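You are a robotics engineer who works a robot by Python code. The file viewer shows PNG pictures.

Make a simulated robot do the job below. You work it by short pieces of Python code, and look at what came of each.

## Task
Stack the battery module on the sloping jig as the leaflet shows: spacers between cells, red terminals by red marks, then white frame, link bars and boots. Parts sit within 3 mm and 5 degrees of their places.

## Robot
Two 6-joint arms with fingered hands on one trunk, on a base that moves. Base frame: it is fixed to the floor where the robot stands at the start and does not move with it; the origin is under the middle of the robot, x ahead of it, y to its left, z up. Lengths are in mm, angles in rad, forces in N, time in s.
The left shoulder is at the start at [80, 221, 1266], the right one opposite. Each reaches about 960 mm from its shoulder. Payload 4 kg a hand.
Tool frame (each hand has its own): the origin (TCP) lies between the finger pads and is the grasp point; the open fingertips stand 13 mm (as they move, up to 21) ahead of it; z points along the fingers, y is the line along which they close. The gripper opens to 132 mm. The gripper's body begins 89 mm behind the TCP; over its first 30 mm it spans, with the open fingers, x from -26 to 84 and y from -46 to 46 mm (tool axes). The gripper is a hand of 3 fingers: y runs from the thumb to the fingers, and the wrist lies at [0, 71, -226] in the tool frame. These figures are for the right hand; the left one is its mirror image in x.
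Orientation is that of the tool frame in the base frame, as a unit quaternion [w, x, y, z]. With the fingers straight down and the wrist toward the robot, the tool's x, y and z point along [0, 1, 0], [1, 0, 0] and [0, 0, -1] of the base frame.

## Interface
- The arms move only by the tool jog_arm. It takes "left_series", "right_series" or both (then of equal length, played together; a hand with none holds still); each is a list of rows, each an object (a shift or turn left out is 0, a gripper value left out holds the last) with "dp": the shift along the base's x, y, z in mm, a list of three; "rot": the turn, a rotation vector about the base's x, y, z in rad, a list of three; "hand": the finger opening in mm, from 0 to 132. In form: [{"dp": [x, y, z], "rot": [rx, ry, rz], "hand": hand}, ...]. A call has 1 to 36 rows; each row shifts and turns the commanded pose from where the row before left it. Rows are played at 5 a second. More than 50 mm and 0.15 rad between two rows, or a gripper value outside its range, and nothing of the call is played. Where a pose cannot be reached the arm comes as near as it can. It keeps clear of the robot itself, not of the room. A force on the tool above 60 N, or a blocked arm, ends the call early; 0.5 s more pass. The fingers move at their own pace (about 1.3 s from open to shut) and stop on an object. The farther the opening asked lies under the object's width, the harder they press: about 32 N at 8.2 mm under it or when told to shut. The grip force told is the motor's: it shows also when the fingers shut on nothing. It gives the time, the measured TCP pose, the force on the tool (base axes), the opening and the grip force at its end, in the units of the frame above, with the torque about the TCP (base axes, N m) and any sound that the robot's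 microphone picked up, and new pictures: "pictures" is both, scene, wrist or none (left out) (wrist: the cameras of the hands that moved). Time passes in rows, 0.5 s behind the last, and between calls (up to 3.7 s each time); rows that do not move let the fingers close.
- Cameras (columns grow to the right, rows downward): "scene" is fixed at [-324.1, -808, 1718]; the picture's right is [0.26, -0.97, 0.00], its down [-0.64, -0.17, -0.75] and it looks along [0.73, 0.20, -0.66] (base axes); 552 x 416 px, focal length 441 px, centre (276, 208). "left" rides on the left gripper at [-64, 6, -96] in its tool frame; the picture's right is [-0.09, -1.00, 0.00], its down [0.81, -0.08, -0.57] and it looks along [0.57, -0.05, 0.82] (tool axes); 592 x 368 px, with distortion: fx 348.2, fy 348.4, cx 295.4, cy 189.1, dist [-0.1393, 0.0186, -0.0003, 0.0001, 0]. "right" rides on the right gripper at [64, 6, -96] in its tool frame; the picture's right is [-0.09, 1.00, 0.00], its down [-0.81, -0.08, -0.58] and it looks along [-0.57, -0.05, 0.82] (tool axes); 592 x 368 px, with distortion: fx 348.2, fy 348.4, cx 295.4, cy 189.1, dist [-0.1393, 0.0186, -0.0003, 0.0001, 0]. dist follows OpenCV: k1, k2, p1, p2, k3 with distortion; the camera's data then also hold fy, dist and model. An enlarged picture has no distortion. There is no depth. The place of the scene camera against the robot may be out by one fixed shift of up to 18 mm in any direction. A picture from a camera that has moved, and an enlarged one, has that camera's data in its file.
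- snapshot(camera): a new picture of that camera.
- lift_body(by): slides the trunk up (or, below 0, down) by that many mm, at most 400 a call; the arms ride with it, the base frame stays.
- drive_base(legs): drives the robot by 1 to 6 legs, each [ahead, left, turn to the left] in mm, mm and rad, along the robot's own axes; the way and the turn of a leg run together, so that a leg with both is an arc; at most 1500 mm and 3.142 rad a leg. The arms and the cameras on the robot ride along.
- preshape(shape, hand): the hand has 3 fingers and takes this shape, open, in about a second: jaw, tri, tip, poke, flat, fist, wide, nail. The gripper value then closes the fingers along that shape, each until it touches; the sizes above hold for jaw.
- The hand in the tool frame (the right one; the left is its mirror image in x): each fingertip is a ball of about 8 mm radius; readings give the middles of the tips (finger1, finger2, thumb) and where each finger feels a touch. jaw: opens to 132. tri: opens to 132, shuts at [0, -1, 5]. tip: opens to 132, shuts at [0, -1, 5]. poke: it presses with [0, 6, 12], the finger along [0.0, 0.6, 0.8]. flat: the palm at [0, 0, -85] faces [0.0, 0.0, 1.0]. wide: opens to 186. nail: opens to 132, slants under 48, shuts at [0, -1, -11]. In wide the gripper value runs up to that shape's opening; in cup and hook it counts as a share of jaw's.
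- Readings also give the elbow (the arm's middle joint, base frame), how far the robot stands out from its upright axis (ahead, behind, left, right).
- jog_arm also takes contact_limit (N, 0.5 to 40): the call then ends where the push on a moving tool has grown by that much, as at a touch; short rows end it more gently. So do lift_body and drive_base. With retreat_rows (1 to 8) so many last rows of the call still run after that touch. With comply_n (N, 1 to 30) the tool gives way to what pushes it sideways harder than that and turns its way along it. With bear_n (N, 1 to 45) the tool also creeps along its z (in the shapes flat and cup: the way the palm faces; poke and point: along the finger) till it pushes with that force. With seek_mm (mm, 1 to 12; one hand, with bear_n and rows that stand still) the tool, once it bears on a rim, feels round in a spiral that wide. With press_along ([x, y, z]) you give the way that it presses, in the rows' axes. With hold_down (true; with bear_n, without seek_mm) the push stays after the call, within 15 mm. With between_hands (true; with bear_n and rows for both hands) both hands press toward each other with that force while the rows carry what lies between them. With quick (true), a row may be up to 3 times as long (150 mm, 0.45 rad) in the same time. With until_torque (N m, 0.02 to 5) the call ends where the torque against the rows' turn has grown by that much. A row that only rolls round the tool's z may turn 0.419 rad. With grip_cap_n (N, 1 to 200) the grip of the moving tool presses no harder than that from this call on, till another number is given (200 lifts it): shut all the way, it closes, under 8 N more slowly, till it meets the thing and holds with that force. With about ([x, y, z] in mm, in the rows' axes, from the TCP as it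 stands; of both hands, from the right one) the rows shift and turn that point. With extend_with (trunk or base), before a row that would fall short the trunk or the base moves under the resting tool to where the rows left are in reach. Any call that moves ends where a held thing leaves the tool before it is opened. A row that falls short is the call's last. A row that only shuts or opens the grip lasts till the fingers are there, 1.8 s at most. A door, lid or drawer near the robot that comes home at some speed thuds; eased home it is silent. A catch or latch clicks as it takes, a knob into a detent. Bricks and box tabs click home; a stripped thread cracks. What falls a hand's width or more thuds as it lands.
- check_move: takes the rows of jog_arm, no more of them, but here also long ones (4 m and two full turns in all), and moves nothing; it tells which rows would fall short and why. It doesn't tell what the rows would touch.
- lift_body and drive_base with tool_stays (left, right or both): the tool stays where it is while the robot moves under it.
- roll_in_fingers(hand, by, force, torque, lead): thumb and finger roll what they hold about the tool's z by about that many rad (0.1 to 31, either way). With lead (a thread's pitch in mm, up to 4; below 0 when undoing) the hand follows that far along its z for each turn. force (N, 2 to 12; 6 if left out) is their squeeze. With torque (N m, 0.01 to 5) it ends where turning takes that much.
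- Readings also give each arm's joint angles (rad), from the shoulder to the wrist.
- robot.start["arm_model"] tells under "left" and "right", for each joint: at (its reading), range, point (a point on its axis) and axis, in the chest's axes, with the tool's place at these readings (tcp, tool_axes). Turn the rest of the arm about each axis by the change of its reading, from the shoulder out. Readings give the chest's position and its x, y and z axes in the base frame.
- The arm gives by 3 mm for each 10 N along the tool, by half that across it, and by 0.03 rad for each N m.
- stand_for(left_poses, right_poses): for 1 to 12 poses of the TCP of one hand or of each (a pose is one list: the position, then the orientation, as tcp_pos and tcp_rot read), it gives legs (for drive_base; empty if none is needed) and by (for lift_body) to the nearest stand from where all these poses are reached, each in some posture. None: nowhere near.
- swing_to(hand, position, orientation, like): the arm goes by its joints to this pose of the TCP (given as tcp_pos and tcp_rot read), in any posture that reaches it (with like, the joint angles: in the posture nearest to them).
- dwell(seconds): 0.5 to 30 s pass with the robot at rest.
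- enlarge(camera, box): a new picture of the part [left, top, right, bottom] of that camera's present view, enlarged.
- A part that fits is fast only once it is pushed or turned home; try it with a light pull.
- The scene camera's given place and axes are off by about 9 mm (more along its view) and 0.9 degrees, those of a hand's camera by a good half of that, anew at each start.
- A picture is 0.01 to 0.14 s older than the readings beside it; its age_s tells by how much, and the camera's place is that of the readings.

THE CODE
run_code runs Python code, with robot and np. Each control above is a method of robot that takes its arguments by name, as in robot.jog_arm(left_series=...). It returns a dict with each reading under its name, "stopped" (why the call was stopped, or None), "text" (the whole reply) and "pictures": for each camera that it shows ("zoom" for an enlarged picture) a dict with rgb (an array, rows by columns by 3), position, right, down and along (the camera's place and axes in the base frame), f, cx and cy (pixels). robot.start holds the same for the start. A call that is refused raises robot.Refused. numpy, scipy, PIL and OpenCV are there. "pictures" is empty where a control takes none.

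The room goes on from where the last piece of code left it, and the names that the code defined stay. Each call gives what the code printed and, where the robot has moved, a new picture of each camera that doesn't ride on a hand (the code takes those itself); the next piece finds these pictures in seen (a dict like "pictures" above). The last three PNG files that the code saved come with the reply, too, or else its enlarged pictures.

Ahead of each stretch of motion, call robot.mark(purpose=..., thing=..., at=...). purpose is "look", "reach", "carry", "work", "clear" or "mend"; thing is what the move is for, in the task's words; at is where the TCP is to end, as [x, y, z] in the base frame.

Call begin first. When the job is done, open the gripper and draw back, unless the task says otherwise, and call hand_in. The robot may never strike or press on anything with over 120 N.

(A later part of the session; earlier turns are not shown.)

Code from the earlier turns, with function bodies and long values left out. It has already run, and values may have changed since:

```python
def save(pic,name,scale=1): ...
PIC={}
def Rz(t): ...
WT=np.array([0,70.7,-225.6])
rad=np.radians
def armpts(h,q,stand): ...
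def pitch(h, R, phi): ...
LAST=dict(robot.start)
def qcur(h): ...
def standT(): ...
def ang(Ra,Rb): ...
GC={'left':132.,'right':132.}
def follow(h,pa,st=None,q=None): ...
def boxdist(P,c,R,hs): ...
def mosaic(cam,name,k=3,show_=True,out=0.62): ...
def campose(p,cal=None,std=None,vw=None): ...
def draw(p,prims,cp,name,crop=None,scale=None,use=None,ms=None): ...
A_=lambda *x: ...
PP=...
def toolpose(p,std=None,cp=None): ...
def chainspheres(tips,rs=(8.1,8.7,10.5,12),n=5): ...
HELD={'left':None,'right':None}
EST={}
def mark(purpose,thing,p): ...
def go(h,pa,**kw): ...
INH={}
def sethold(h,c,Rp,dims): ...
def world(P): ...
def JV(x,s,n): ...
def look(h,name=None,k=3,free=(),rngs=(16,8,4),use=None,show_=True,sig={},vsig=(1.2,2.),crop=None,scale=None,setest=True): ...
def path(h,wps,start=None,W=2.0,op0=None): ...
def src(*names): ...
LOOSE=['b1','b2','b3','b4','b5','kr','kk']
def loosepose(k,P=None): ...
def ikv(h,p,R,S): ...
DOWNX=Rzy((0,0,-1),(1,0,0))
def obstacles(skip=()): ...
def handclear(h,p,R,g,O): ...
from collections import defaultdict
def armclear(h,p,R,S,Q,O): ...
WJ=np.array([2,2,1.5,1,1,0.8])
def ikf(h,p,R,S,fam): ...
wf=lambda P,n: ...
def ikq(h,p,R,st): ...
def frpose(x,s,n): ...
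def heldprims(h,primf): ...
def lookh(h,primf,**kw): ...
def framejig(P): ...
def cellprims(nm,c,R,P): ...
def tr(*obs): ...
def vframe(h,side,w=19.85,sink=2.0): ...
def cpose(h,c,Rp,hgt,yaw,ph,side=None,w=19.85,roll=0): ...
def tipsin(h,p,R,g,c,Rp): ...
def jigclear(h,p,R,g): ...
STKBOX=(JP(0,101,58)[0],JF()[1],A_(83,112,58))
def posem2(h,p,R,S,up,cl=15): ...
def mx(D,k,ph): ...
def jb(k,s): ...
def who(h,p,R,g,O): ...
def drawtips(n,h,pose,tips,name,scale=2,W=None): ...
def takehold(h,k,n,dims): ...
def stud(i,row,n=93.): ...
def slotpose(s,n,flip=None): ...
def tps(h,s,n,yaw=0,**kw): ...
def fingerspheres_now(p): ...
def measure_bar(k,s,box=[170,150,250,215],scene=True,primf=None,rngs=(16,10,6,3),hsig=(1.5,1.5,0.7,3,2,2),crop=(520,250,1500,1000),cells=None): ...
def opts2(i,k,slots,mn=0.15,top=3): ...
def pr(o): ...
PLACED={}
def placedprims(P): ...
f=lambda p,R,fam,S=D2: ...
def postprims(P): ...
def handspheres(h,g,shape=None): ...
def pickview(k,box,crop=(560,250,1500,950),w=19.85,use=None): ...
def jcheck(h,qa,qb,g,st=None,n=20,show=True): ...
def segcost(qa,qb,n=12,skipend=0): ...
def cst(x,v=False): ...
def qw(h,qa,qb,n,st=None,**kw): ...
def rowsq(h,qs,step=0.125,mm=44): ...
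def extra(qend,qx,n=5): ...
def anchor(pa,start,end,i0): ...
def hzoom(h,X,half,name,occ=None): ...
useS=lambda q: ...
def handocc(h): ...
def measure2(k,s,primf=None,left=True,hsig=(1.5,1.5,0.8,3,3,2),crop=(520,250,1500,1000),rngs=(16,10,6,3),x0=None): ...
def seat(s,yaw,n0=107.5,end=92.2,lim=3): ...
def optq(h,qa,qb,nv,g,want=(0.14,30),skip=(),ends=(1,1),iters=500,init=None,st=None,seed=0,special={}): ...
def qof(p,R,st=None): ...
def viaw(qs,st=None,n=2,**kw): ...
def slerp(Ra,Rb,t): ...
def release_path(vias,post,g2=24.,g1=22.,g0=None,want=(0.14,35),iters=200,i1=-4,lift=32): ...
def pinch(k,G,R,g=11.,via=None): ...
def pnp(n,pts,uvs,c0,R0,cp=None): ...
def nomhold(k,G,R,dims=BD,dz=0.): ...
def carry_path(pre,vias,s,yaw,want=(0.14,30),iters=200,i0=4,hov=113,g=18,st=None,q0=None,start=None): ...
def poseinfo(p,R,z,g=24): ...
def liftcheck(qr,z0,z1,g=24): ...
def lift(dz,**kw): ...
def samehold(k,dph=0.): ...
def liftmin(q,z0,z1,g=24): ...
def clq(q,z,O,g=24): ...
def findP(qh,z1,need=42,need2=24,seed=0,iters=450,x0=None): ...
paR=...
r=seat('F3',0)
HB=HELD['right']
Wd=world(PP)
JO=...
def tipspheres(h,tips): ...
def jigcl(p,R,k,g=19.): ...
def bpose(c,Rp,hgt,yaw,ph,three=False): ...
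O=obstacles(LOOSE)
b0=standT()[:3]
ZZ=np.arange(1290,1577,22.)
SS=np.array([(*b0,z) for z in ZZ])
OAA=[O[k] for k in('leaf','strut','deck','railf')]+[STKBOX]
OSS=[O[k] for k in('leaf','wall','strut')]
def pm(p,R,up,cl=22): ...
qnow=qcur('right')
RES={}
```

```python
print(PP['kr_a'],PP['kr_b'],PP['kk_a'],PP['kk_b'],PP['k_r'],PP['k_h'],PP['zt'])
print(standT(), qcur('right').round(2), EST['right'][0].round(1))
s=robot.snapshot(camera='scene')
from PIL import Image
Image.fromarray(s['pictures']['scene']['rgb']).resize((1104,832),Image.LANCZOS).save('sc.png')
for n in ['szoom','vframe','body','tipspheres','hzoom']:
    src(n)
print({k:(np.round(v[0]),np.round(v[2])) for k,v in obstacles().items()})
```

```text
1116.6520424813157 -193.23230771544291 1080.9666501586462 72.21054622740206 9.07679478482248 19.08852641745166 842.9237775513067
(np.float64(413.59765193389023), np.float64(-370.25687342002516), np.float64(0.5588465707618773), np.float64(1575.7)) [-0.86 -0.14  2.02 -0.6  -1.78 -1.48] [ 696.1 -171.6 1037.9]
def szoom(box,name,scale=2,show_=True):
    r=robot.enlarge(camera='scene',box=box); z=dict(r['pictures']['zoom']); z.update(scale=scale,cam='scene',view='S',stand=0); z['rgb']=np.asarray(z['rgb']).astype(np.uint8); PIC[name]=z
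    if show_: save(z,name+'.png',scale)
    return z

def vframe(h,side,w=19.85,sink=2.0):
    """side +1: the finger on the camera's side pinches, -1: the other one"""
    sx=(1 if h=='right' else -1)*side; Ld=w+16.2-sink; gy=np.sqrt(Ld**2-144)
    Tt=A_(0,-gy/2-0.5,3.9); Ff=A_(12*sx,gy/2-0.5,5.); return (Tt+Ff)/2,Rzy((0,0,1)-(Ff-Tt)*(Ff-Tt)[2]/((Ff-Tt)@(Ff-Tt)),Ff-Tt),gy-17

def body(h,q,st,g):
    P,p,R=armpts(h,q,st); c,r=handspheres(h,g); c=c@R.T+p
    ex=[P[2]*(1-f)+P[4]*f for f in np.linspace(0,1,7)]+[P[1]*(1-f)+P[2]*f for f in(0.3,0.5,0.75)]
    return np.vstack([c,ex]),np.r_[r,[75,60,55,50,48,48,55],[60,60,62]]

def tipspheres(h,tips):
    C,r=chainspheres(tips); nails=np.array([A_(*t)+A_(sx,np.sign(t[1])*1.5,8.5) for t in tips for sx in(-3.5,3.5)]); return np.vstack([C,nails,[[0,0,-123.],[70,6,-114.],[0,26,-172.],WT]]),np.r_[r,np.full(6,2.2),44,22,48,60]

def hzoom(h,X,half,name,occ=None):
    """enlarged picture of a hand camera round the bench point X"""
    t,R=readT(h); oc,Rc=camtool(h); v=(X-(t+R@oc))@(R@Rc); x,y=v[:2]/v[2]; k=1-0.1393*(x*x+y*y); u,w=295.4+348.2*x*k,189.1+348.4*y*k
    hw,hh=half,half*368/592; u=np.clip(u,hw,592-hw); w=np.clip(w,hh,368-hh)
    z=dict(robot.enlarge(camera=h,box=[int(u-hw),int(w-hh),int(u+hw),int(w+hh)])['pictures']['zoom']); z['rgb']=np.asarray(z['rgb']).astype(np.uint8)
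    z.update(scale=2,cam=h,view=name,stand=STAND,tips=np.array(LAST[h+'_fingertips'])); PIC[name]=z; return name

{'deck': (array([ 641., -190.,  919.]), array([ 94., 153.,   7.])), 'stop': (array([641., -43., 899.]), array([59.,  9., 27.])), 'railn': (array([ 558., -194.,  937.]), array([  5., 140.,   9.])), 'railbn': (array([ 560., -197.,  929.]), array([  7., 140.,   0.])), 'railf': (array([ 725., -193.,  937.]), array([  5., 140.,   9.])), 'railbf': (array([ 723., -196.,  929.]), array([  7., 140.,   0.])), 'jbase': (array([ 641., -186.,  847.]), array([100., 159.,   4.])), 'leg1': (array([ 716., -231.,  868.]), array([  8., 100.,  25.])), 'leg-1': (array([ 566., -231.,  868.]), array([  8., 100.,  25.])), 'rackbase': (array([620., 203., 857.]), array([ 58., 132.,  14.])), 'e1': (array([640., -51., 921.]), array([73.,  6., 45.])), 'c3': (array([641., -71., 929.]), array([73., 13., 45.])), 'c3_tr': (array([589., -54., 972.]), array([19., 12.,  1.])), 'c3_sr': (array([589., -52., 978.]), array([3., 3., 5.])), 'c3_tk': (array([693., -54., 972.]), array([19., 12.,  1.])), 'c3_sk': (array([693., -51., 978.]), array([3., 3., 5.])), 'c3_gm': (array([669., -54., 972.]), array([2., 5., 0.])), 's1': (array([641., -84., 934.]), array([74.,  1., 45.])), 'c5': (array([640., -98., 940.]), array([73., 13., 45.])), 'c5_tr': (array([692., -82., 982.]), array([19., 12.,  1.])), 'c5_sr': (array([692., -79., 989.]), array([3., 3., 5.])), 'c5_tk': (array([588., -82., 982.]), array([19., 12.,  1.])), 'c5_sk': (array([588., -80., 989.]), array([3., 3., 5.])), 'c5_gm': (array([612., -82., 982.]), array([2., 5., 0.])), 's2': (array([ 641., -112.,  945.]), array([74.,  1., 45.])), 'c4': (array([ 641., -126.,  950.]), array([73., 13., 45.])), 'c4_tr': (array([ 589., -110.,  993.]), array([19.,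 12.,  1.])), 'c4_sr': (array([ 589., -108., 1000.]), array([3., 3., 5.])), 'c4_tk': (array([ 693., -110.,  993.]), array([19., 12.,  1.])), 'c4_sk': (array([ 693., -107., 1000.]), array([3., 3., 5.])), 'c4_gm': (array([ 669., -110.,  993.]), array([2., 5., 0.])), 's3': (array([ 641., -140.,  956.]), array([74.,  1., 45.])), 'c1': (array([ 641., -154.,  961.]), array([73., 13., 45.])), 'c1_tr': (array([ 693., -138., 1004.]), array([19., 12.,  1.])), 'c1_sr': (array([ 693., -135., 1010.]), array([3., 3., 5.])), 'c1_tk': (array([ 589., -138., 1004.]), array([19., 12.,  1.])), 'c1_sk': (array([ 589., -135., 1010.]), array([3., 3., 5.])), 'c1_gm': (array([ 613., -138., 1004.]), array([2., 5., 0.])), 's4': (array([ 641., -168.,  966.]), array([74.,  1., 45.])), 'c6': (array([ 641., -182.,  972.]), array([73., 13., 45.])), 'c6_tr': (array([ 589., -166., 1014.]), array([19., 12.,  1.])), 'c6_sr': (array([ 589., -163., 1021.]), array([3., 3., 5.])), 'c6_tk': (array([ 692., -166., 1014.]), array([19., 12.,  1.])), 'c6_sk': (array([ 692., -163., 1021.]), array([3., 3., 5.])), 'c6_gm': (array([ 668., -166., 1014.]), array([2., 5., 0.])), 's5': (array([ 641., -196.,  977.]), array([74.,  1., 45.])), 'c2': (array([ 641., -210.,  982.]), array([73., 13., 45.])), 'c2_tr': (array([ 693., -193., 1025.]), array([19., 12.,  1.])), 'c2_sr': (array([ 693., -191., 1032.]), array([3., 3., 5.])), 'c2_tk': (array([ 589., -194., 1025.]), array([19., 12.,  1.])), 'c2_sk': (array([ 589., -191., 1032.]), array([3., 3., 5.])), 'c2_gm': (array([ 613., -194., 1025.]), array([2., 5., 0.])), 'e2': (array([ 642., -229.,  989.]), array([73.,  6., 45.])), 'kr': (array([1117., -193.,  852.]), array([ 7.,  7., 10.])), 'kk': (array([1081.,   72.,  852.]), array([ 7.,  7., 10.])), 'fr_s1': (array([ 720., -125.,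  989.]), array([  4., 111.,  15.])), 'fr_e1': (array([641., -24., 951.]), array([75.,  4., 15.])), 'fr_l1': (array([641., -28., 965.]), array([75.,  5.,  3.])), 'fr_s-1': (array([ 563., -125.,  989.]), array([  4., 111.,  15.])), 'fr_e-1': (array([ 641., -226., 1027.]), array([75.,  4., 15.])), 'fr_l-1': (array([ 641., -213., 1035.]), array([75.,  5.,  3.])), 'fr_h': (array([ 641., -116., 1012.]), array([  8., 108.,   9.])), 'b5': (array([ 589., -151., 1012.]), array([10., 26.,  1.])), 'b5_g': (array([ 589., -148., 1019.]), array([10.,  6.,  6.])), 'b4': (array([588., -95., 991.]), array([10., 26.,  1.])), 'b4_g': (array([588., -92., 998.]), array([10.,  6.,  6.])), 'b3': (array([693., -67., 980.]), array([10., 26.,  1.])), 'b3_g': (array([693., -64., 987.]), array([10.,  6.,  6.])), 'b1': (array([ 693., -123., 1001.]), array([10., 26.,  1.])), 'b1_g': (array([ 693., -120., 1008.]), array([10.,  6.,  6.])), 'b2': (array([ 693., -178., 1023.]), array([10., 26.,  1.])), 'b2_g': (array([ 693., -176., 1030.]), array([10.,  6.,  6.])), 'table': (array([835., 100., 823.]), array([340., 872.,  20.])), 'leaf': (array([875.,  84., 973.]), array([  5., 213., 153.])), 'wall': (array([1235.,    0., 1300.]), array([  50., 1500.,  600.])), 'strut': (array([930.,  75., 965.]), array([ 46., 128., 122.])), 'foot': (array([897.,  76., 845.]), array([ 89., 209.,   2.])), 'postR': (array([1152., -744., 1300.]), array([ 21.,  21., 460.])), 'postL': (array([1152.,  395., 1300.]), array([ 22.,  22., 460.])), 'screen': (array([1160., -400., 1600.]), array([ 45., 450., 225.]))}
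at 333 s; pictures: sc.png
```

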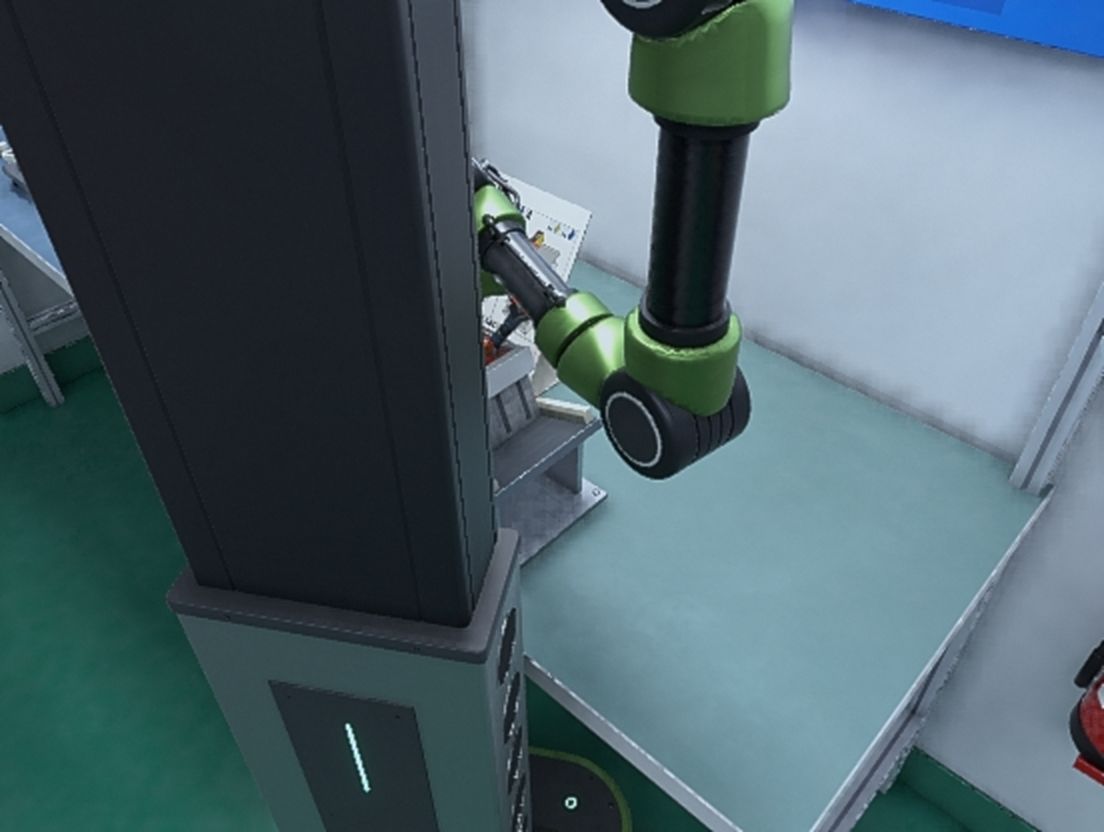

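```python
HELD['right']=None
c,Rp=loosepose('kr'); z=1575.7
for ph in (35,40,45,50,55):
    for yaw in range(250,330,10):
        G,R=bpose(c,Rp,13.5,yaw,ph); a=poseinfo(G,R,z); b=poseinfo(G+A_(0,0,40),R,z)
        if a and b and a[1]>0.08: print('pick',ph,yaw,a,b[1])
    for yaw in range(-30,50,10):
        cs,Rs=slotpose('kr',93.); G,R=bpose(cs,Rs,13.5,yaw,ph); a=poseinfo(G,R,z); b=poseinfo(G+JV(0,0,35),R,z)
        if a and b and a[1]>0.1 and b[1]>0.08: print('   place',ph,yaw,a,b[1],round(jigcl(G,R,'kr',15),1),round(jigcl(G,R,'kr',22),1))
```

```text
pick 35 260 ([-0.06, 0.53, 0.5, 0.53, -0.45, 1.38], 0.12, {'wall': (43, 0)}, 77) 0.33
pick 35 270 ([-0.02, 0.5, 0.55, 0.68, -0.57, 1.09], 0.15, {'wall': (40, 0)}, 77) 0.34
pick 35 280 ([0.03, 0.51, 0.55, 0.76, -0.7, 0.85], 0.15, {'wall': (38, 0)}, 77) 0.34
pick 35 290 ([0.07, 0.54, 0.49, 0.82, -0.81, 0.63], 0.11, {'wall': (37, 0)}, 77) 0.32
   place 35 -30 ([-1.04, 0.13, 1.59, 0.37, -1.51, 1.64], 0.5, {'fr_h': (11, 19)}, 220) 0.42 3.6 1.5
   place 35 -20 ([-0.99, 0.13, 1.59, 0.47, -1.59, 1.46], 0.42, {'fr_h': (8, 19)}, 222) 0.34 3.4 1.0
   place 35 -10 ([-0.94, 0.15, 1.57, 0.55, -1.68, 1.28], 0.32, {'fr_h': (6, 19)}, 224) 0.25 3.0 0.8
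   place 35 0 ([-0.9, 0.17, 1.53, 0.61, -1.78, 1.11], 0.22, {'fr_h': (5, 19)}, 224) 0.16 2.8 0.4
pick 40 260 ([-0.08, 0.5, 0.52, 0.46, -0.36, 1.41], 0.13, {'leaf': (54, 54), 'wall': (44, 0)}, 71) 0.34
pick 40 270 ([-0.04, 0.46, 0.6, 0.67, -0.49, 1.06], 0.18, {'wall': (41, 0)}, 71) 0.36
pick 40 280 ([0.01, 0.45, 0.61, 0.79, -0.62, 0.79], 0.19, {'wall': (40, 0)}, 71) 0.37
pick 40 290 ([0.06, 0.47, 0.57, 0.85, -0.76, 0.57], 0.16, {'wall': (38, 0)}, 71) 0.35
pick 40 300 ([0.11, 0.54, 0.46, 0.89, -0.87, 0.35], 0.1, {'wall': (37, 5)}, 71) 0.32
   place 40 -30 ([-1.06, 0.08, 1.64, 0.33, -1.44, 1.61], 0.57, {'fr_h': (11, 19)}, 217) 0.48 3.3 1.5
   place 40 -20 ([-1.0, 0.08, 1.64, 0.44, -1.52, 1.42], 0.49, {'fr_h': (8, 19)}, 219) 0.41 3.1 0.9
   place 40 -10 ([-0.95, 0.09, 1.63, 0.54, -1.61, 1.23], 0.39, {'fr_h': (6, 19)}, 221) 0.32 2.9 0.7
   place 40 0 ([-0.89, 0.12, 1.59, 0.61, -1.72, 1.06], 0.29, {'fr_h': (5, 19)}, 222) 0.22 2.8 0.4
   place 40 10 ([-0.85, 0.16, 1.53, 0.67, -1.83, 0.89], 0.18, {'fr_h': (5, 19)}, 222) 0.12 2.8 0.5
pick 45 260 ([-0.11, 0.49, 0.51, 0.37, -0.25, 1.46], 0.12, {'leaf': (48, 54), 'wall': (45, 0)}, 64) 0.33
pick 45 270 ([-0.06, 0.43, 0.61, 0.69, -0.39, 1.0], 0.18, {'wall': (43, 0)}, 64) 0.37
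pick 45 280 ([0.0, 0.41, 0.63, 0.85, -0.54, 0.7], 0.2, {'wall': (41, 0)}, 64) 0.38
pick 45 290 ([0.06, 0.43, 0.61, 0.92, -0.69, 0.46], 0.19, {'wall': (40, 0)}, 64) 0.37
pick 45 300 ([0.11, 0.48, 0.52, 0.96, -0.82, 0.25], 0.13, {'wall': (39, 0)}, 64) 0.34
   place 45 -30 ([-1.08, 0.04, 1.68, 0.29, -1.36, 1.59], 0.64, {'fr_h': (11, 20)}, 213) 0.56 3.0 1.4
   place 45 -20 ([-1.02, 0.03, 1.69, 0.42, -1.44, 1.38], 0.57, {'fr_h': (8, 20)}, 216) 0.49 2.8 0.8
   place 45 -10 ([-0.95, 0.04, 1.67, 0.53, -1.54, 1.19], 0.47, {'fr_h': (6, 20)}, 217) 0.4 2.7 0.6
   place 45 0 ([-0.89, 0.07, 1.64, 0.62, -1.65, 1.0], 0.36, {'fr_h': (5, 20)}, 218) 0.29 2.8 0.4
   place 45 10 ([-0.84, 0.1, 1.58, 0.68, -1.77, 0.83], 0.24, {'fr_h': (4, 20)}, 218) 0.18 3.0 0.3
pick 50 270 ([-0.08, 0.42, 0.58, 0.77, -0.28, 0.88], 0.16, {'wall': (44, 0)}, 56) 0.33
pick 50 280 ([-0.01, 0.39, 0.63, 0.96, -0.45, 0.55], 0.2, {'wall': (42, 0)}, 56) 0.38
pick 50 290 ([0.05, 0.4, 0.61, 1.03, -0.61, 0.32], 0.19, {'wall': (41, 0)}, 56) 0.37
pick 50 300 ([0.11, 0.45, 0.52, 1.06, -0.77, 0.11], 0.13, {'wall': (40, 0)}, 56) 0.34
   place 50 -30 ([-1.11, -0.01, 1.71, 0.25, -1.28, 1.57], 0.68, {'fr_h': (12, 20)}, 208) 0.64 2.7 1.4
   place 50 -20 ([-1.03, -0.02, 1.72, 0.4, -1.35, 1.34], 0.66, {'fr_h': (8, 20)}, 211) 0.57 2.5 0.8
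   place 50 -10 ([-0.95, -0.01, 1.71, 0.53, -1.45, 1.13], 0.56, {'fr_h': (6, 20)}, 213) 0.48 2.4 0.5
   place 50 0 ([-0.88, 0.01, 1.68, 0.63, -1.57, 0.94], 0.44, {'fr_h': (4, 20)}, 214) 0.37 2.5 0.4
   place 50 10 ([-0.82, 0.06, 1.62, 0.7, -1.7, 0.77], 0.31, {'fr_h': (3, 20)}, 213) 0.24 2.8 0.2
   place 50 20 ([-0.77, 0.11, 1.53, 0.75, -1.82, 0.6], 0.18, {'fr_h': (3, 20)}, 212) 0.12 3.3 0.6
pick 55 280 ([-0.03, 0.38, 0.59, 1.17, -0.36, 0.3], 0.17, {'wall': (44, 0)}, 47) 0.36
pick 55 290 ([0.05, 0.38, 0.58, 1.19, -0.54, 0.11], 0.17, {'wall': (43, 0)}, 47) 0.36
pick 55 300 ([0.12, 0.44, 0.49, 1.2, -0.71, -0.07], 0.11, {'wall': (42, 0)}, 47) 0.34
   place 55 -30 ([-1.13, -0.05, 1.73, 0.2, -1.19, 1.55], 0.64, {'fr_h': (12, 20)}, 202) 0.68 2.4 1.0
   place 55 -20 ([-1.05, -0.07, 1.75, 0.38, -1.26, 1.3], 0.62, {'fr_h': (8, 20)}, 205) 0.66 2.2 0.7
   place 55 -10 ([-0.96, -0.06, 1.74, 0.53, -1.36, 1.08], 0.63, {'fr_h': (5, 20)}, 207) 0.57 2.1 0.5
   place 55 0 ([-0.88, -0.04, 1.71, 0.64, -1.49, 0.87], 0.52, {'fr_h': (4, 20)}, 208) 0.45 2.2 0.4
   place 55 10 ([-0.81, 0.01, 1.65, 0.73, -1.63, 0.7], 0.38, {'fr_h': (3, 20)}, 208) 0.32 2.5 0.0
   place 55 20 ([-0.75, 0.07, 1.56, 0.78, -1.77, 0.53], 0.24, {'fr_h': (2, 20)}, 207) 0.18 3.1 0.3
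at 333 s; pictures: none, as the robot has not moved
```

```python
c,Rp=loosepose('kr'); G,R=bpose(c,Rp,14,280,45); GK,RK_=G.copy(),R.copy()
H=G+A_(0,0,32); S=standT(); qh=ikf('right',G+A_(0,0,75),R,S,-1)[0][0]
p0,R0=EST['right']; qa=ikf('right',p0+JV(0,0,60),R0,S,-1)[0][0]; print(qa.round(2),qh.round(2))
w=qw('right',qa,qh,5)
for x in w: print(x['p'].round(), x['R'][:,2].round(2))
vias=[dict(p=x['p'],R=x['R'],v=45,w=0.14) for x in w[:-1]]
pa=release_path(vias,[dict(p=G+A_(0,0,70),R=R,v=35,w=0.14),dict(p=H,R=R,v=16)],g2=26.,want=(0.14,35),iters=260,i1=-5); print(len(pa))
```

```text
[-0.86 -0.03  2.08 -0.63 -1.93 -1.58] [ 0.    0.26  1.11  0.57 -0.79  1.04]
[ 755.  -69. 1065.] [-0.04  0.56 -0.83]
[ 844.  -23. 1050.] [ 0.17  0.78 -0.6 ]
[ 955.  -33. 1032.] [ 0.51  0.73 -0.45]
[1057.  -98.  995.] [ 0.75  0.43 -0.5 ]
[1117. -191.  939.] [ 0.7   0.09 -0.71]
opt (np.float64(0.15722252582551888), np.float64(-12.516496707927299)) [[  6.  -7. -19.   3.   2. -14.]
 [-33.   2.   8.  -2.  -1. -18.]
 [-29. -78.   5.  19.   8.  -4.]
 [-25. -20. -31.  13.  -1.   9.]]
right rows 36 unreach 0 min margin 0.16 at 5 [-0.85 -0.09  2.04 -0.6  -1.85 -1.5 ] min q4 0.88 max dq 0.16 elbow z 1199 end [ 0.    0.32  0.88  0.68 -0.66  0.9 ]
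  hand clear {'kr': (20.5, 30.0, 30), 'leaf': (-12.5, 15.5, 33), 'strut': (-3.0, 12.5, 15)}
every row is in reach 183
[ 696. -172. 1038.] [ 696. -171. 1038.] [ 696. -171. 1039.] [ 696. -171. 1040.] [ 696. -167. 1050.] [ 699. -158. 1063.] [ 708. -145. 1064.] [ 719. -131. 1060.] [ 730. -116. 1056.] [ 741. -102. 1053.] [ 752.  -88. 1049.] [ 763.  -74. 1047.] [ 773.  -63. 1049.] [ 784.  -51. 1051.] [ 794.  -40. 1053.] [ 804.  -29. 1056.] [ 818.  -28. 1056.] [ 835.  -40. 1053.] [ 853.  -54. 1050.] [ 871.  -67. 1047.] [ 888.  -81. 1043.] [ 906.  -95. 1040.] [ 925. -107. 1034.] [ 950. -112. 1020.] [ 978. -114. 1001.] [1005. -116.  982.] [1029. -120.  966.] [1044. -129.  959.] [1057. -139.  955.] [1070. -150.  950.] [1082. -161.  946.] [1095. -172.  942.] [1107. -182.  938.] [1116. -190.  930.] [1117. -191.  915.] [1117. -191.  901.] [1117. -191.  896.]
37
at 333 s; pictures: scene
```

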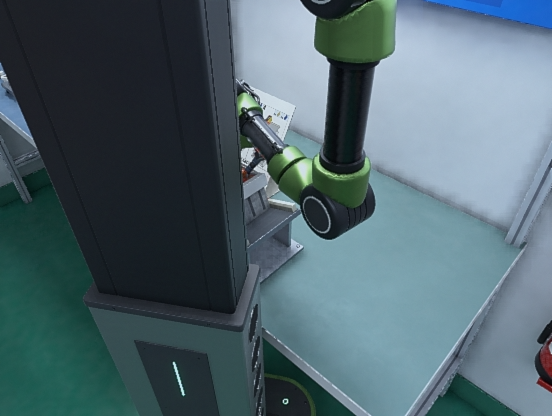

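```python
print(np.degrees(ang(R0,R)))
P1=p0+JV(0,0,45); P2=G+A_(0,0,70)
vias=[dict(p=P1*(1-f)+P2*f+A_(0,-35,35)*np.sin(np.pi*f),R=slerp(R0,R,f),v=45,w=0.145) for f in (0.25,0.5,0.75)]
pa=release_path(vias,[dict(p=P2,R=R,v=35,w=0.145),dict(p=H,R=R,v=16)],g2=26.,want=(0.14,35),iters=260,i1=-5); print(len(pa))
print(np.round(follow('right',pa),2))
```

```text
148.69568233961374
opt (np.float64(-2.383880225527526), np.float64(35.63522618817346)) [[ -4.  -1.  18.   3.   6.  -9.]
 [ -6. -12.  -8.  -1.  -0.   3.]
 [-16. -19.  -0.   2.   2.   0.]]
right rows 27 unreach 0 min margin -2.38 at 27 [ 0.    0.32  0.88  0.68 -0.66 -5.39] min q4 0.88 max dq 0.26 elbow z 1199 end [ 0.    0.32  0.88  0.68 -0.66 -5.39]
  hand clear {'kr': (20.5, 21.0, 30)}
right hand would fall short: row 15, 16, 17, 18, 19, 20, 21, 22, 23, 24 (row 15: joint 6 at its end (1 is at the shoulder); short by 19.0 mm and 0.122 rad; another posture of the arm reaches the last pose; with extend_with the robot looks for a place from which the rows are in reach) 186
[ 696. -172. 1038.] [ 696. -171. 1038.] [ 696. -171. 1039.] [ 696. -171. 1040.] [ 696. -167. 1050.] [ 702. -164. 1064.] [ 726. -169. 1073.] [ 756. -178. 1079.] [ 785. -186. 1083.] [ 808. -193. 1081.] [ 824. -198. 1073.] [ 840. -202. 1065.] [ 856. -207. 1057.] [ 873. -212. 1048.] [ 889. -217. 1040.] [ 907. -220. 1032.] [ 930. -222. 1022.] [ 952. -223. 1013.] [ 975. -225. 1004.] [ 999. -224.  993.] [1023. -218.  981.] [1049. -211.  969.] [1074. -204.  956.] [1099. -196.  943.] [1115. -192.  930.] [1117. -191.  915.] [1117. -191.  901.] [1117. -191.  896.]
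28
[[-0.86 -0.13  2.01 -0.6  -1.79 -1.49]
 [-0.86 -0.13  2.02 -0.6  -1.79 -1.49]
 [-0.86 -0.13  2.02 -0.6  -1.79 -1.49]
 [-0.86 -0.13  2.02 -0.6  -1.79 -1.49]
 [-0.86 -0.11  2.03 -0.6  -1.82 -1.51]
 [-0.84 -0.09  2.05 -0.61 -1.84 -1.57]
 [-0.78 -0.08  2.06 -0.61 -1.79 -1.74]
 [-0.7  -0.07  2.07 -0.6  -1.72 -1.95]
 [-0.63 -0.05  2.07 -0.57 -1.65 -2.14]
 [-0.58 -0.05  2.05 -0.55 -1.57 -2.3 ]
 [-0.56 -0.06  2.03 -0.54 -1.48 -2.43]
 [-0.53 -0.07  2.   -0.52 -1.38 -2.56]
 [-0.5  -0.08  1.98 -0.5  -1.29 -2.7 ]
 [-0.47 -0.1   1.96 -0.46 -1.19 -2.84]
 [-0.44 -0.11  1.93 -0.41 -1.1  -3.  ]
 [-0.39 -0.11  1.9  -0.34 -1.01 -3.18]
 [-0.33 -0.11  1.86 -0.23 -0.93 -3.4 ]
 [-0.27 -0.09  1.81 -0.1  -0.86 -3.64]
 [-0.21 -0.07  1.76  0.05 -0.83 -3.91]
 [-0.15 -0.04  1.68  0.19 -0.81 -4.17]
 [-0.11  0.01  1.58  0.29 -0.8  -4.4 ]
 [-0.08  0.07  1.47  0.38 -0.79 -4.63]
 [-0.05  0.13  1.35  0.46 -0.78 -4.86]
 [-0.02  0.21  1.2   0.53 -0.78 -5.09]
 [-0.    0.27  1.08  0.59 -0.76 -5.25]
 [ 0.    0.29  0.99  0.63 -0.72 -5.31]
 [ 0.    0.32  0.91  0.66 -0.67 -5.36]
 [ 0.    0.32  0.88  0.68 -0.66 -5.39]]
at 333 s; pictures: scene
```

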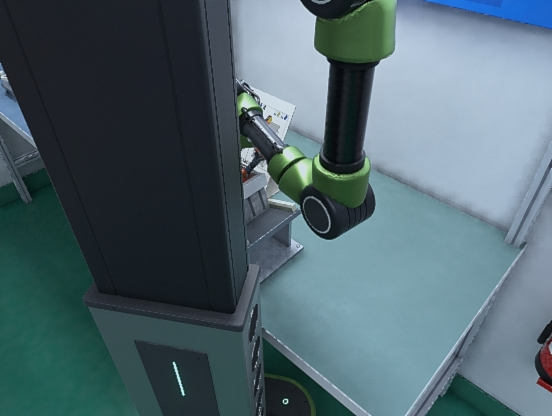

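```python
qm=qa.copy(); 
def viaq(f):
    q=qa+(qh-qa)*f; q[0]-=0.33*np.sin(np.pi*f); q[4]+=0.15*np.sin(np.pi*f); P,p,Rr=armpts('right',q,S); return p,Rr
for f in (0.25,0.5,0.75): print(viaq(f)[0].round(),viaq(f)[1][:,2].round(2))
vias=[dict(p=P1*(1-f)+P2*f+A_(0,-10,35)*np.sin(np.pi*f),R=viaq(f)[1],v=45,w=0.145) for f in (0.25,0.5,0.75)]
pa=release_path(vias,[dict(p=P2,R=R,v=35,w=0.145),dict(p=H,R=R,v=16)],g2=26.,want=(0.14,35),iters=260,i1=-5); print(len(pa))
print(np.round(follow('right',pa),2)[::2])
```

```text
[ 663.   -4. 1072.] [-0.16  0.69 -0.71]
[ 726.   75. 1068.] [ 0.07  0.92 -0.38]
[ 933.   23. 1024.] [ 0.62  0.69 -0.38]
opt (np.float64(0.17385551895760787), np.float64(35.01256637686095)) [[ 16.  -5.  -8. -10.   0.  -0.]
 [ -3.  -6. -10.  -6.   0.  -2.]
 [ -5.  -3. -12.  -3.   4.  -4.]]
right rows 34 unreach 0 min margin 0.17 at 5 [-0.82 -0.1   2.06 -0.58 -1.83 -1.52] min q4 0.88 max dq 0.15 elbow z 1199 end [ 0.    0.32  0.88  0.68 -0.66  0.9 ]
  hand clear {'kr': (20.5, 28.0, 30), 'b2_g': (20.5, 0.0, 0)}
every row is in reach 188
[ 696. -172. 1038.] [ 696. -171. 1038.] [ 696. -171. 1039.] [ 696. -171. 1040.] [ 696. -167. 1050.] [ 705. -163. 1063.] [ 733. -165. 1066.] [ 768. -170. 1063.] [ 801. -174. 1061.] [ 824. -178. 1058.] [ 839. -180. 1053.] [ 853. -182. 1049.] [ 867. -184. 1044.] [ 881. -186. 1040.] [ 895. -188. 1035.] [ 908. -189. 1030.] [ 922. -189. 1024.] [ 935. -190. 1018.] [ 948. -190. 1012.] [ 961. -191. 1006.] [ 974. -191. 1000.] [ 987. -191.  994.] [1000. -192.  987.] [1013. -192.  981.] [1026. -192.  975.] [1039. -192.  969.] [1053. -192.  963.] [1066. -192.  957.] [1080. -191.  951.] [1093. -191.  945.] [1106. -191.  939.] [1115. -191.  930.] [1117. -191.  915.] [1117. -191.  901.] [1117. -191.  896.]
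35
[[-0.86 -0.13  2.01 -0.6  -1.79 -1.49]
 [-0.86 -0.13  2.02 -0.6  -1.79 -1.49]
 [-0.86 -0.11  2.03 -0.6  -1.82 -1.51]
 [-0.7  -0.12  2.08 -0.5  -1.78 -1.51]
 [-0.4  -0.13  2.06 -0.27 -1.63 -1.49]
 [-0.22 -0.14  2.01 -0.1  -1.54 -1.38]
 [-0.1  -0.15  1.95  0.05 -1.47 -1.23]
 [-0.01 -0.16  1.87  0.19 -1.38 -1.08]
 [ 0.03 -0.15  1.8   0.28 -1.33 -0.87]
 [ 0.05 -0.13  1.72  0.34 -1.29 -0.63]
 [ 0.05 -0.1   1.65  0.4  -1.25 -0.38]
 [ 0.04 -0.06  1.58  0.45 -1.19 -0.12]
 [ 0.03 -0.01  1.49  0.5  -1.11  0.14]
 [ 0.02  0.05  1.4   0.54 -1.02  0.4 ]
 [ 0.    0.13  1.29  0.57 -0.92  0.66]
 [ 0.    0.22  1.15  0.58 -0.82  0.92]
 [ 0.    0.29  0.99  0.62 -0.72  0.97]
 [ 0.    0.32  0.88  0.68 -0.66  0.9 ]]
at 333 s; pictures: scene
```

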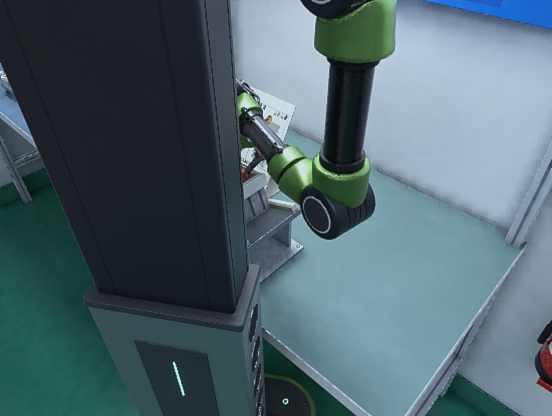

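```python
mark('reach','red boot',H)
r=go('right',pa); print(r['stopped'],r['time_s'],r['right_ft_force'],EST['right'][0].round(1),qcur('right').round(2),standT()[3])
print([l for l in r['text'].split('\n') if 'sound' in l.lower() or 'heard' in l.lower()])
p=mosaic('right','rk1',3,show_=True) if False else None
s=robot.snapshot(camera='right'); Image.fromarray(s['pictures']['right']['rgb']).resize((1184,736),Image.LANCZOS).save('rc.png')
m=hzoom('left',slotpose('F2',100.)[0],150,'lzA'); save(PIC[m],'lzA.png',2)
```

```text
t 340.6 stopped None
  right at [1118.2 -189.1  896.5] err [0.9 2.1 0.4] [-0.19  0.15 -0.15] F [ 0.4 -0.3  0. ] M [-0.02 -0.01  0.01] open 27.1 grip 0.1 q [-0.    0.31  0.9   0.67 -0.66  0.92]
None 340.6 [0.2, -0.4, 0.0] [1117.8 -189.9  896.3] [-0.    0.31  0.9   0.66 -0.66  0.92] 1575.7
[]
at 341 s; pictures: scene, rc.png, lzA.png
```

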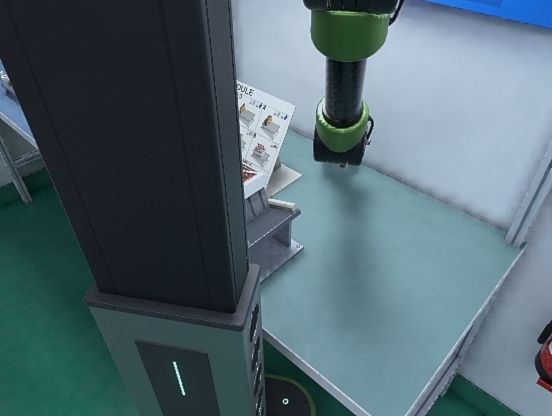

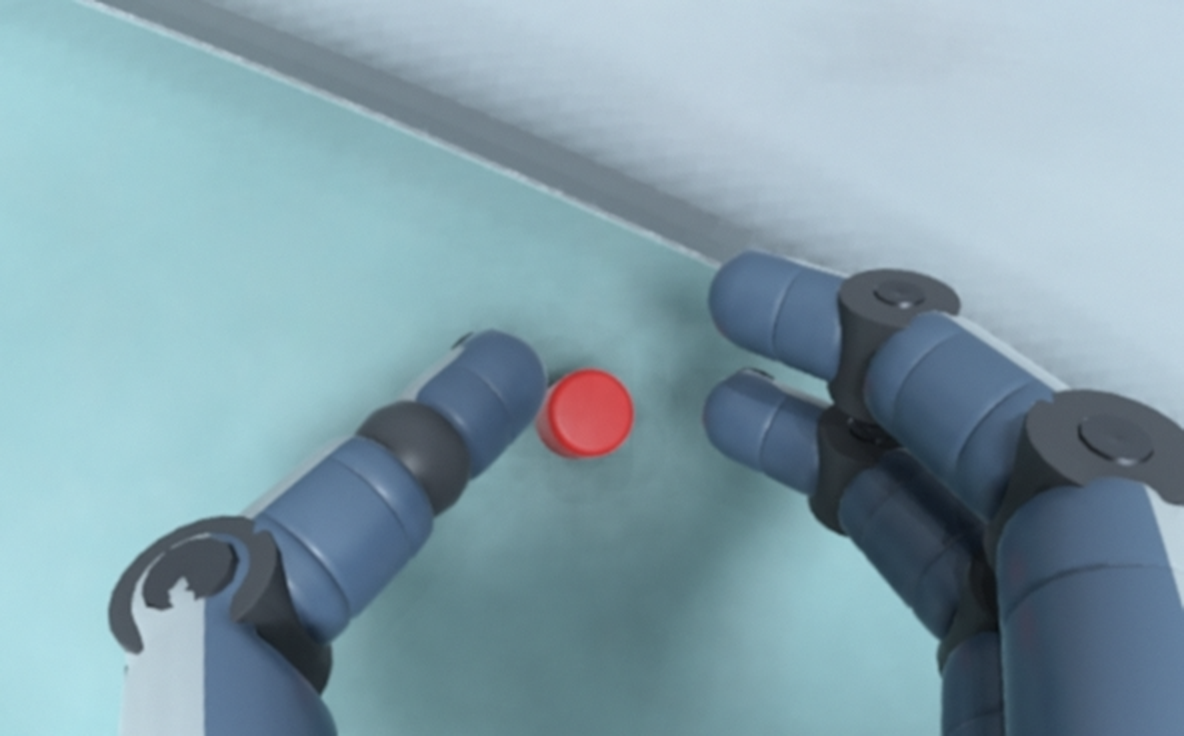

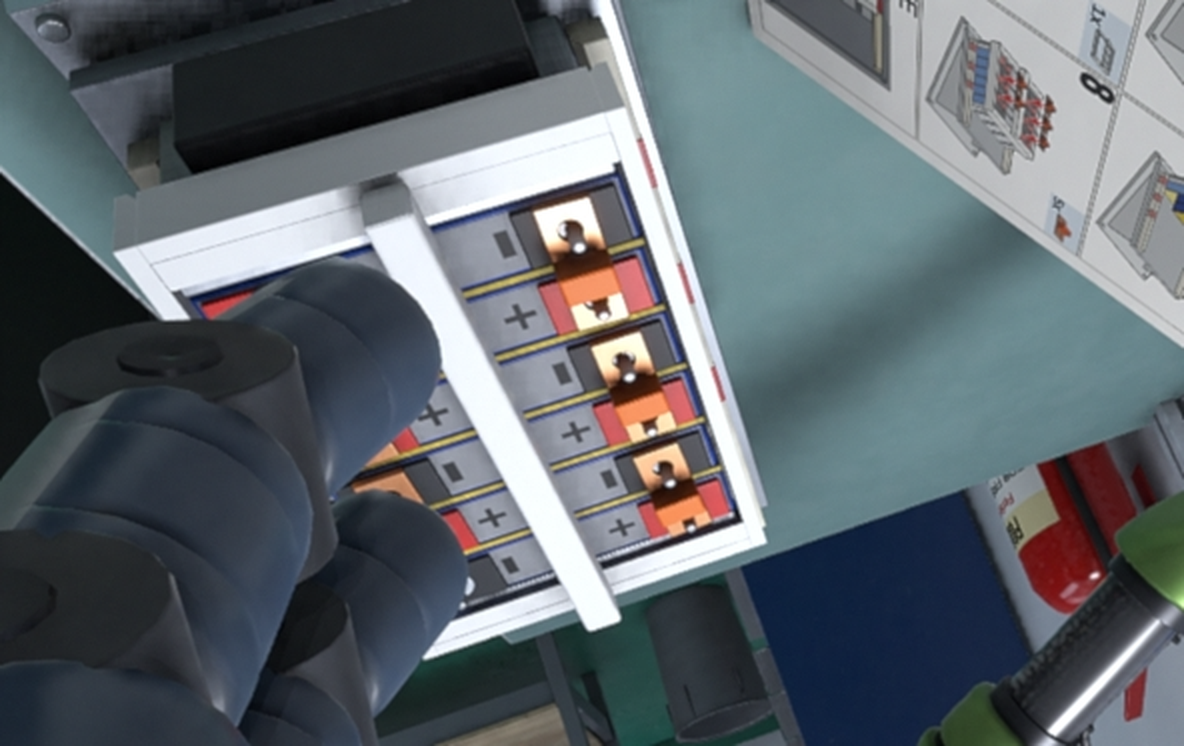

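```python
n=pickview('kr',None,crop=(560,300,1300,850))
print(np.array(LAST['right_fingertips']) if not isinstance(LAST['right_fingertips'],dict) else LAST['right_fingertips'])
print((EST['right'][0]-H).round(2))
```

```text
r96 28 med 0.33 [ 0.73  0.63  1.47 -0.17 -0.1   0.03]
{}
r96 tool seen [1116.8 -190.9  896.1] vs est [-1.1 -1.  -0.2] [-0.26  0.29 -0.13]
tips [[16.9, -5.0, 61.8], [2.6, -16.6, 46.4], [-3.7, 17.0, 45.7]]
[[ 11.3  21.3   4.8]
 [-11.6  19.7   5. ]
 [ -0.2 -22.5   3.1]]
[-0.52  0.26  0.02]
at 341 s; pictures: r96.png
```

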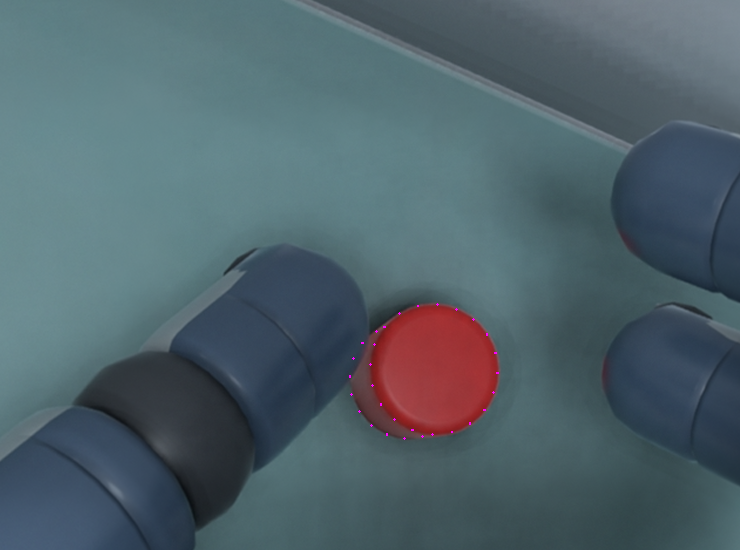

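```python
def pinchk(k,G,R,g=9.5,cap=8):
    pa=path('right',[dict(p=G+A_(0,0,10),R=R,v=9),dict(p=G,v=5)],W=1.0,start=EST['right'])
    r=go('right',pa,contact_limit=4,grip_cap_n=cap)
    if r['stopped']: return r
    EST['right']=(G.copy(),R); r=go('right',[(G,R,GC['right']),(G,R,g)]); print(r['right_fingertips']); EST['right']=(G.copy(),R); return r
mark('reach','red boot',G)
r=pinchk('kr',G,R); print(r['text'][:900])
s=robot.snapshot(camera='right'); Image.fromarray(s['pictures']['right']['rgb']).resize((1184,736),Image.LANCZOS).save('rc.png')
```

```text
t 343.2 stopped None
  right at [1118.7 -190.7  864.2] err [1.4 0.5 0.1] [ 0.01 -0.17 -0.21] F [ 0.5 -0.3 -0.3] M [-0.01  0.   -0.02] open 27.1 grip 0.0 q [ 0.    0.39  0.68  0.83 -0.55  0.72]
t 344.6 stopped None
  right at [1117.6 -189.9  864. ] err [ 0.3  1.2 -0.1] [ 0.01 -0.17 -0.21] F [ 1.1 -0.1  0.1] M [ 0.01 -0.   -0.01] open 12.3 grip 8.3 q [ 0.    0.39  0.67  0.83 -0.54  0.72]
  > left_mean force: [0.05, -0.06, 0.02]
  > right_mean force: [-0.15, 0.13, -0.05]
  > right_touch: [-, [-9.1, 9.9, 5.9], [-3.4, -6.3, 4.9]]
[[12.1, 8.2, 3.6], [-11.6, 16.7, 4.8], [-0.1, -13.3, 3.2]]
time_s: 344.6
left_tcp_pos: [756.3, -139.2, 1224.8]
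left_tcp_rot: [-0.176, -0.406, 0.83, -0.34]
left_ft_force: [-0.8, 0.0, 0.3]
left_mean force: [0.05, -0.06, 0.02]
left_moment: [0.01, -0.03, 0.0]
left_opening: 116.4
left_gripper_force: 0.1
left_shape: jaw
left_fingertips: [[-12.1, 65.0, 5.9], [11.5, 65.5, 5.9], [-0.1, -67.4, 3.9]]
left_joint angles: [0.583, 0.553, 0.0, 1.365, 1.347, -1.768, 2.506]
left_elbow: [435.4, -152.5, 1275.9]
right_tcp_pos: [903.3, -685.5, 864.0]
right_tcp_rot: [0.145, 0.923, 0.026, 0.356]
right_ft_force: [0.9, -0.6, 0.1]
right_mean force: [-0.15, 0.13, -0.05]
right_moment: [0.01, -0.01, -0.01]
right_opening: 12.3
right_gripper_force: 8.3
right_shape: tip
right_fingertips: [[12.1, 8.2, 3.6], [-11.6, 16.7, 4.8], [-0.1, -13.3, 3.2]]
right_touch: [-, [-9.1, 9.9, 5.9], [-3.4, -6.3, 4.9]]
right_joint angles: [0.0, 0.393, 0.0, 0.672, 0.827, -0.543, 0.721]
right_elbow:
at 345 s; pictures: scene, rc.png
```

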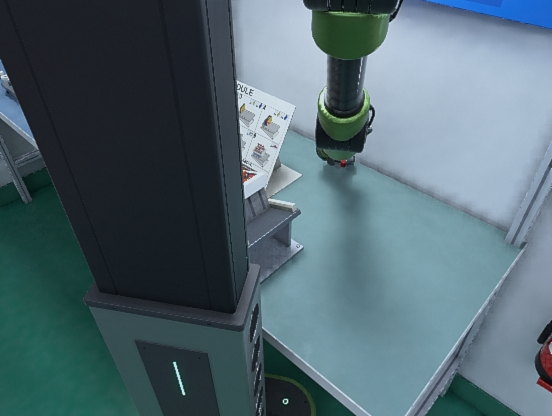

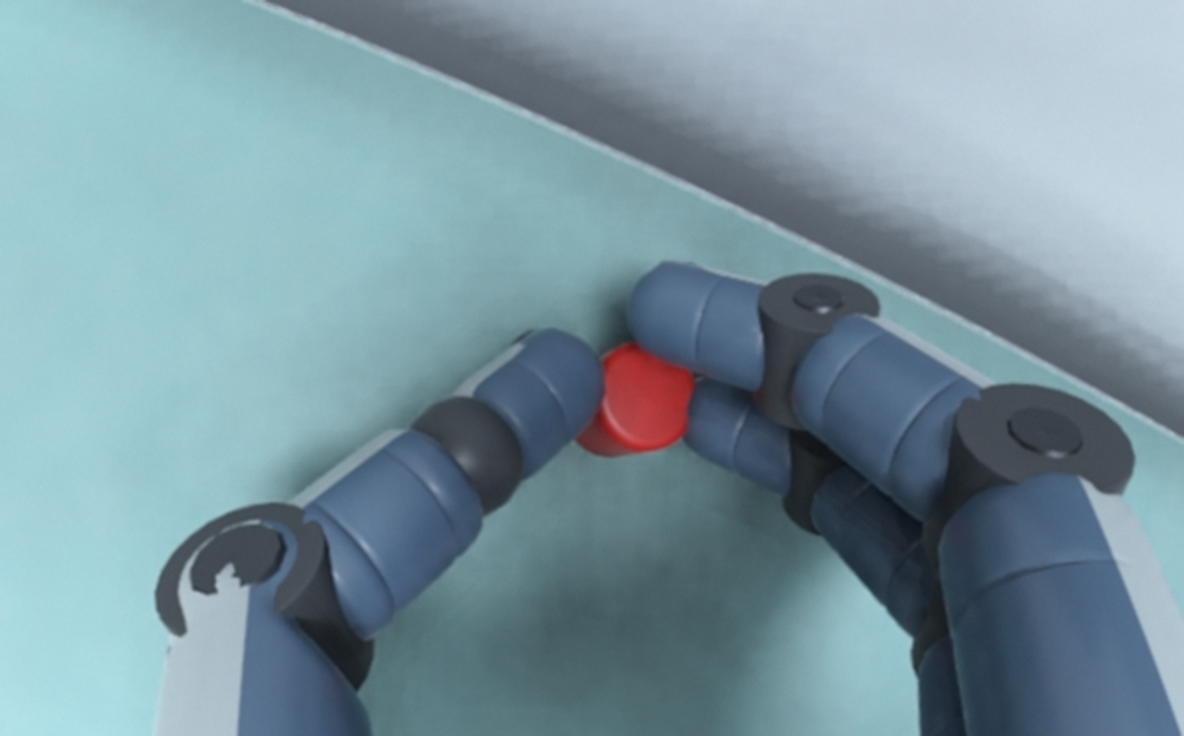

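```python
print(EST['right'][0])
n=look('right',use=lambda q:q[:2]=='kr',rngs=(24,12,6,3),show_=False,vsig=(1.5,2.),setest=False)
draw(PIC[n],world(PP),campose(PIC[n]),n,(650,300,1300,850),1.5)
t,Rt=toolpose(PIC[n]); c,Rp=loosepose('kr')
tips=np.array(LAST['right_fingertips']); print(((tips@Rt.T+t)-c).round(1))
tt=np.array([[-9.1, 9.9, 5.9], [-3.4, -6.3, 4.9]]); print(((tt@Rt.T+t)-c).round(1))
```

```text
[1117.27 -191.18  864.1 ]
r97 11 med 0.55 [-0.33  0.17  0.22  0.18 -0.07  0.05]
{}
r97 tool seen [1116.4 -189.2  864.3] vs est [-0.9  2.   0.2] [ 0.03 -0.12 -0.22]
[[ 12.6   3.   29.1]
 [  2.8 -15.7  15.3]
 [ -3.3  15.9  15.3]]
[[ 2.4 -8.5 14.2]
 [-1.3  8.3 14. ]]
at 345 s; pictures: r97.png
```

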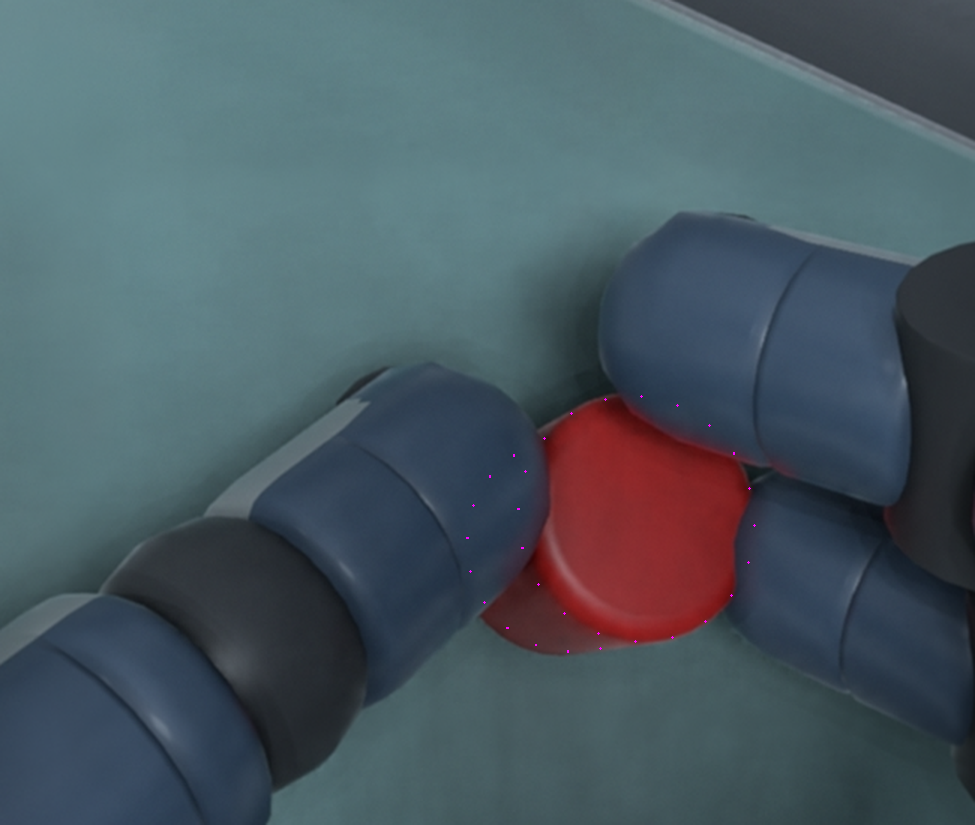

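```python
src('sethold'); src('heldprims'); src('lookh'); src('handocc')
KD=(18,18,19)
EST['right']=(t,Rt); sethold('right',c,Rp,KD); LOOSE.remove('kr'); EST['right']=(G.copy(),R); print(HELD['right'],INH['right'])
YW=70
e=tps('right','kr',132,YW); qe=ikf('right',e['p'],e['R'],S,-1)[0][0]; print(e['p'],qe.round(2))
P1=G+A_(0,0,60); P2=e['p']+JV(0,0,25)
vias=[dict(p=P1*(1-f)+P2*f+A_(0,-50,90)*np.sin(np.pi*f),R=slerp(R,e['R'],f),v=45,w=0.145) for f in (0.3,0.6,0.88)]
pa=carry_path([dict(p=G+A_(0,0,8),R=R,v=8),dict(p=G+A_(0,0,45),v=25)],vias,'kr',YW,g=14,hov=113); print(len(pa))
```

```text
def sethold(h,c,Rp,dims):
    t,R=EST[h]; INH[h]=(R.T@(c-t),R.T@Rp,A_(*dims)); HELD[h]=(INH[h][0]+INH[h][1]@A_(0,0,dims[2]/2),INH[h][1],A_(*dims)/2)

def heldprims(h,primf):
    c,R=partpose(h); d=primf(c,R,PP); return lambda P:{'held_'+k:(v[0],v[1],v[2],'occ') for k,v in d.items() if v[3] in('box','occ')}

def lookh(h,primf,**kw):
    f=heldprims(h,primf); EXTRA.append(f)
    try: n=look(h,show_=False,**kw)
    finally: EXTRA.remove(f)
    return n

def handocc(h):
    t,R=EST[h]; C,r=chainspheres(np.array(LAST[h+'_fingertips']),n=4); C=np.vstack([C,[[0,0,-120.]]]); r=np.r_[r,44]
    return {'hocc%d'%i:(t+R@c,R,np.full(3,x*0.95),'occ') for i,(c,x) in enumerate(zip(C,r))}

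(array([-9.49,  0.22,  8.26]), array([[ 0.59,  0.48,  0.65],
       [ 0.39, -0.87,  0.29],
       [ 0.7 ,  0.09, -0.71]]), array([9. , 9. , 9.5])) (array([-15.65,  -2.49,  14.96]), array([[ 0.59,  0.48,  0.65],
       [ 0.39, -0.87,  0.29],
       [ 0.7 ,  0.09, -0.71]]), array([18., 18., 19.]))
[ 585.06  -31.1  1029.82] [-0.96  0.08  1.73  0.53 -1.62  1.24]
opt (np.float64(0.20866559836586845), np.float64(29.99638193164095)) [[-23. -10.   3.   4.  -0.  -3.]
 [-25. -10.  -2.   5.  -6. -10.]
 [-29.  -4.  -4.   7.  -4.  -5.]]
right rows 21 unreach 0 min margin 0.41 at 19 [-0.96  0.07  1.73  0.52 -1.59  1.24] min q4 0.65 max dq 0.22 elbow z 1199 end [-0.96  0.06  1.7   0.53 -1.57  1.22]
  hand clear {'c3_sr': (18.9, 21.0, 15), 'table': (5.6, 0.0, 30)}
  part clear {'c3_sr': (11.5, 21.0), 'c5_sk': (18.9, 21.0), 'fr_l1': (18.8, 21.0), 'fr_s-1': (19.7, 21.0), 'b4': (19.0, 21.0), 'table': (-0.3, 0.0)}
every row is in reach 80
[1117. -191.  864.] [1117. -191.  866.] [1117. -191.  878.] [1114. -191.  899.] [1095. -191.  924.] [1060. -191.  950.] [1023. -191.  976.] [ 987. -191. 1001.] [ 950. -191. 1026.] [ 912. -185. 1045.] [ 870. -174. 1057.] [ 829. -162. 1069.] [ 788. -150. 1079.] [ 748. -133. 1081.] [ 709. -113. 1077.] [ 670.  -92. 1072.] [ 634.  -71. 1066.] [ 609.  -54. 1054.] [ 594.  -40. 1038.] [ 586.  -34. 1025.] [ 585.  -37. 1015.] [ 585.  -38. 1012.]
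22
at 345 s; pictures: scene
```

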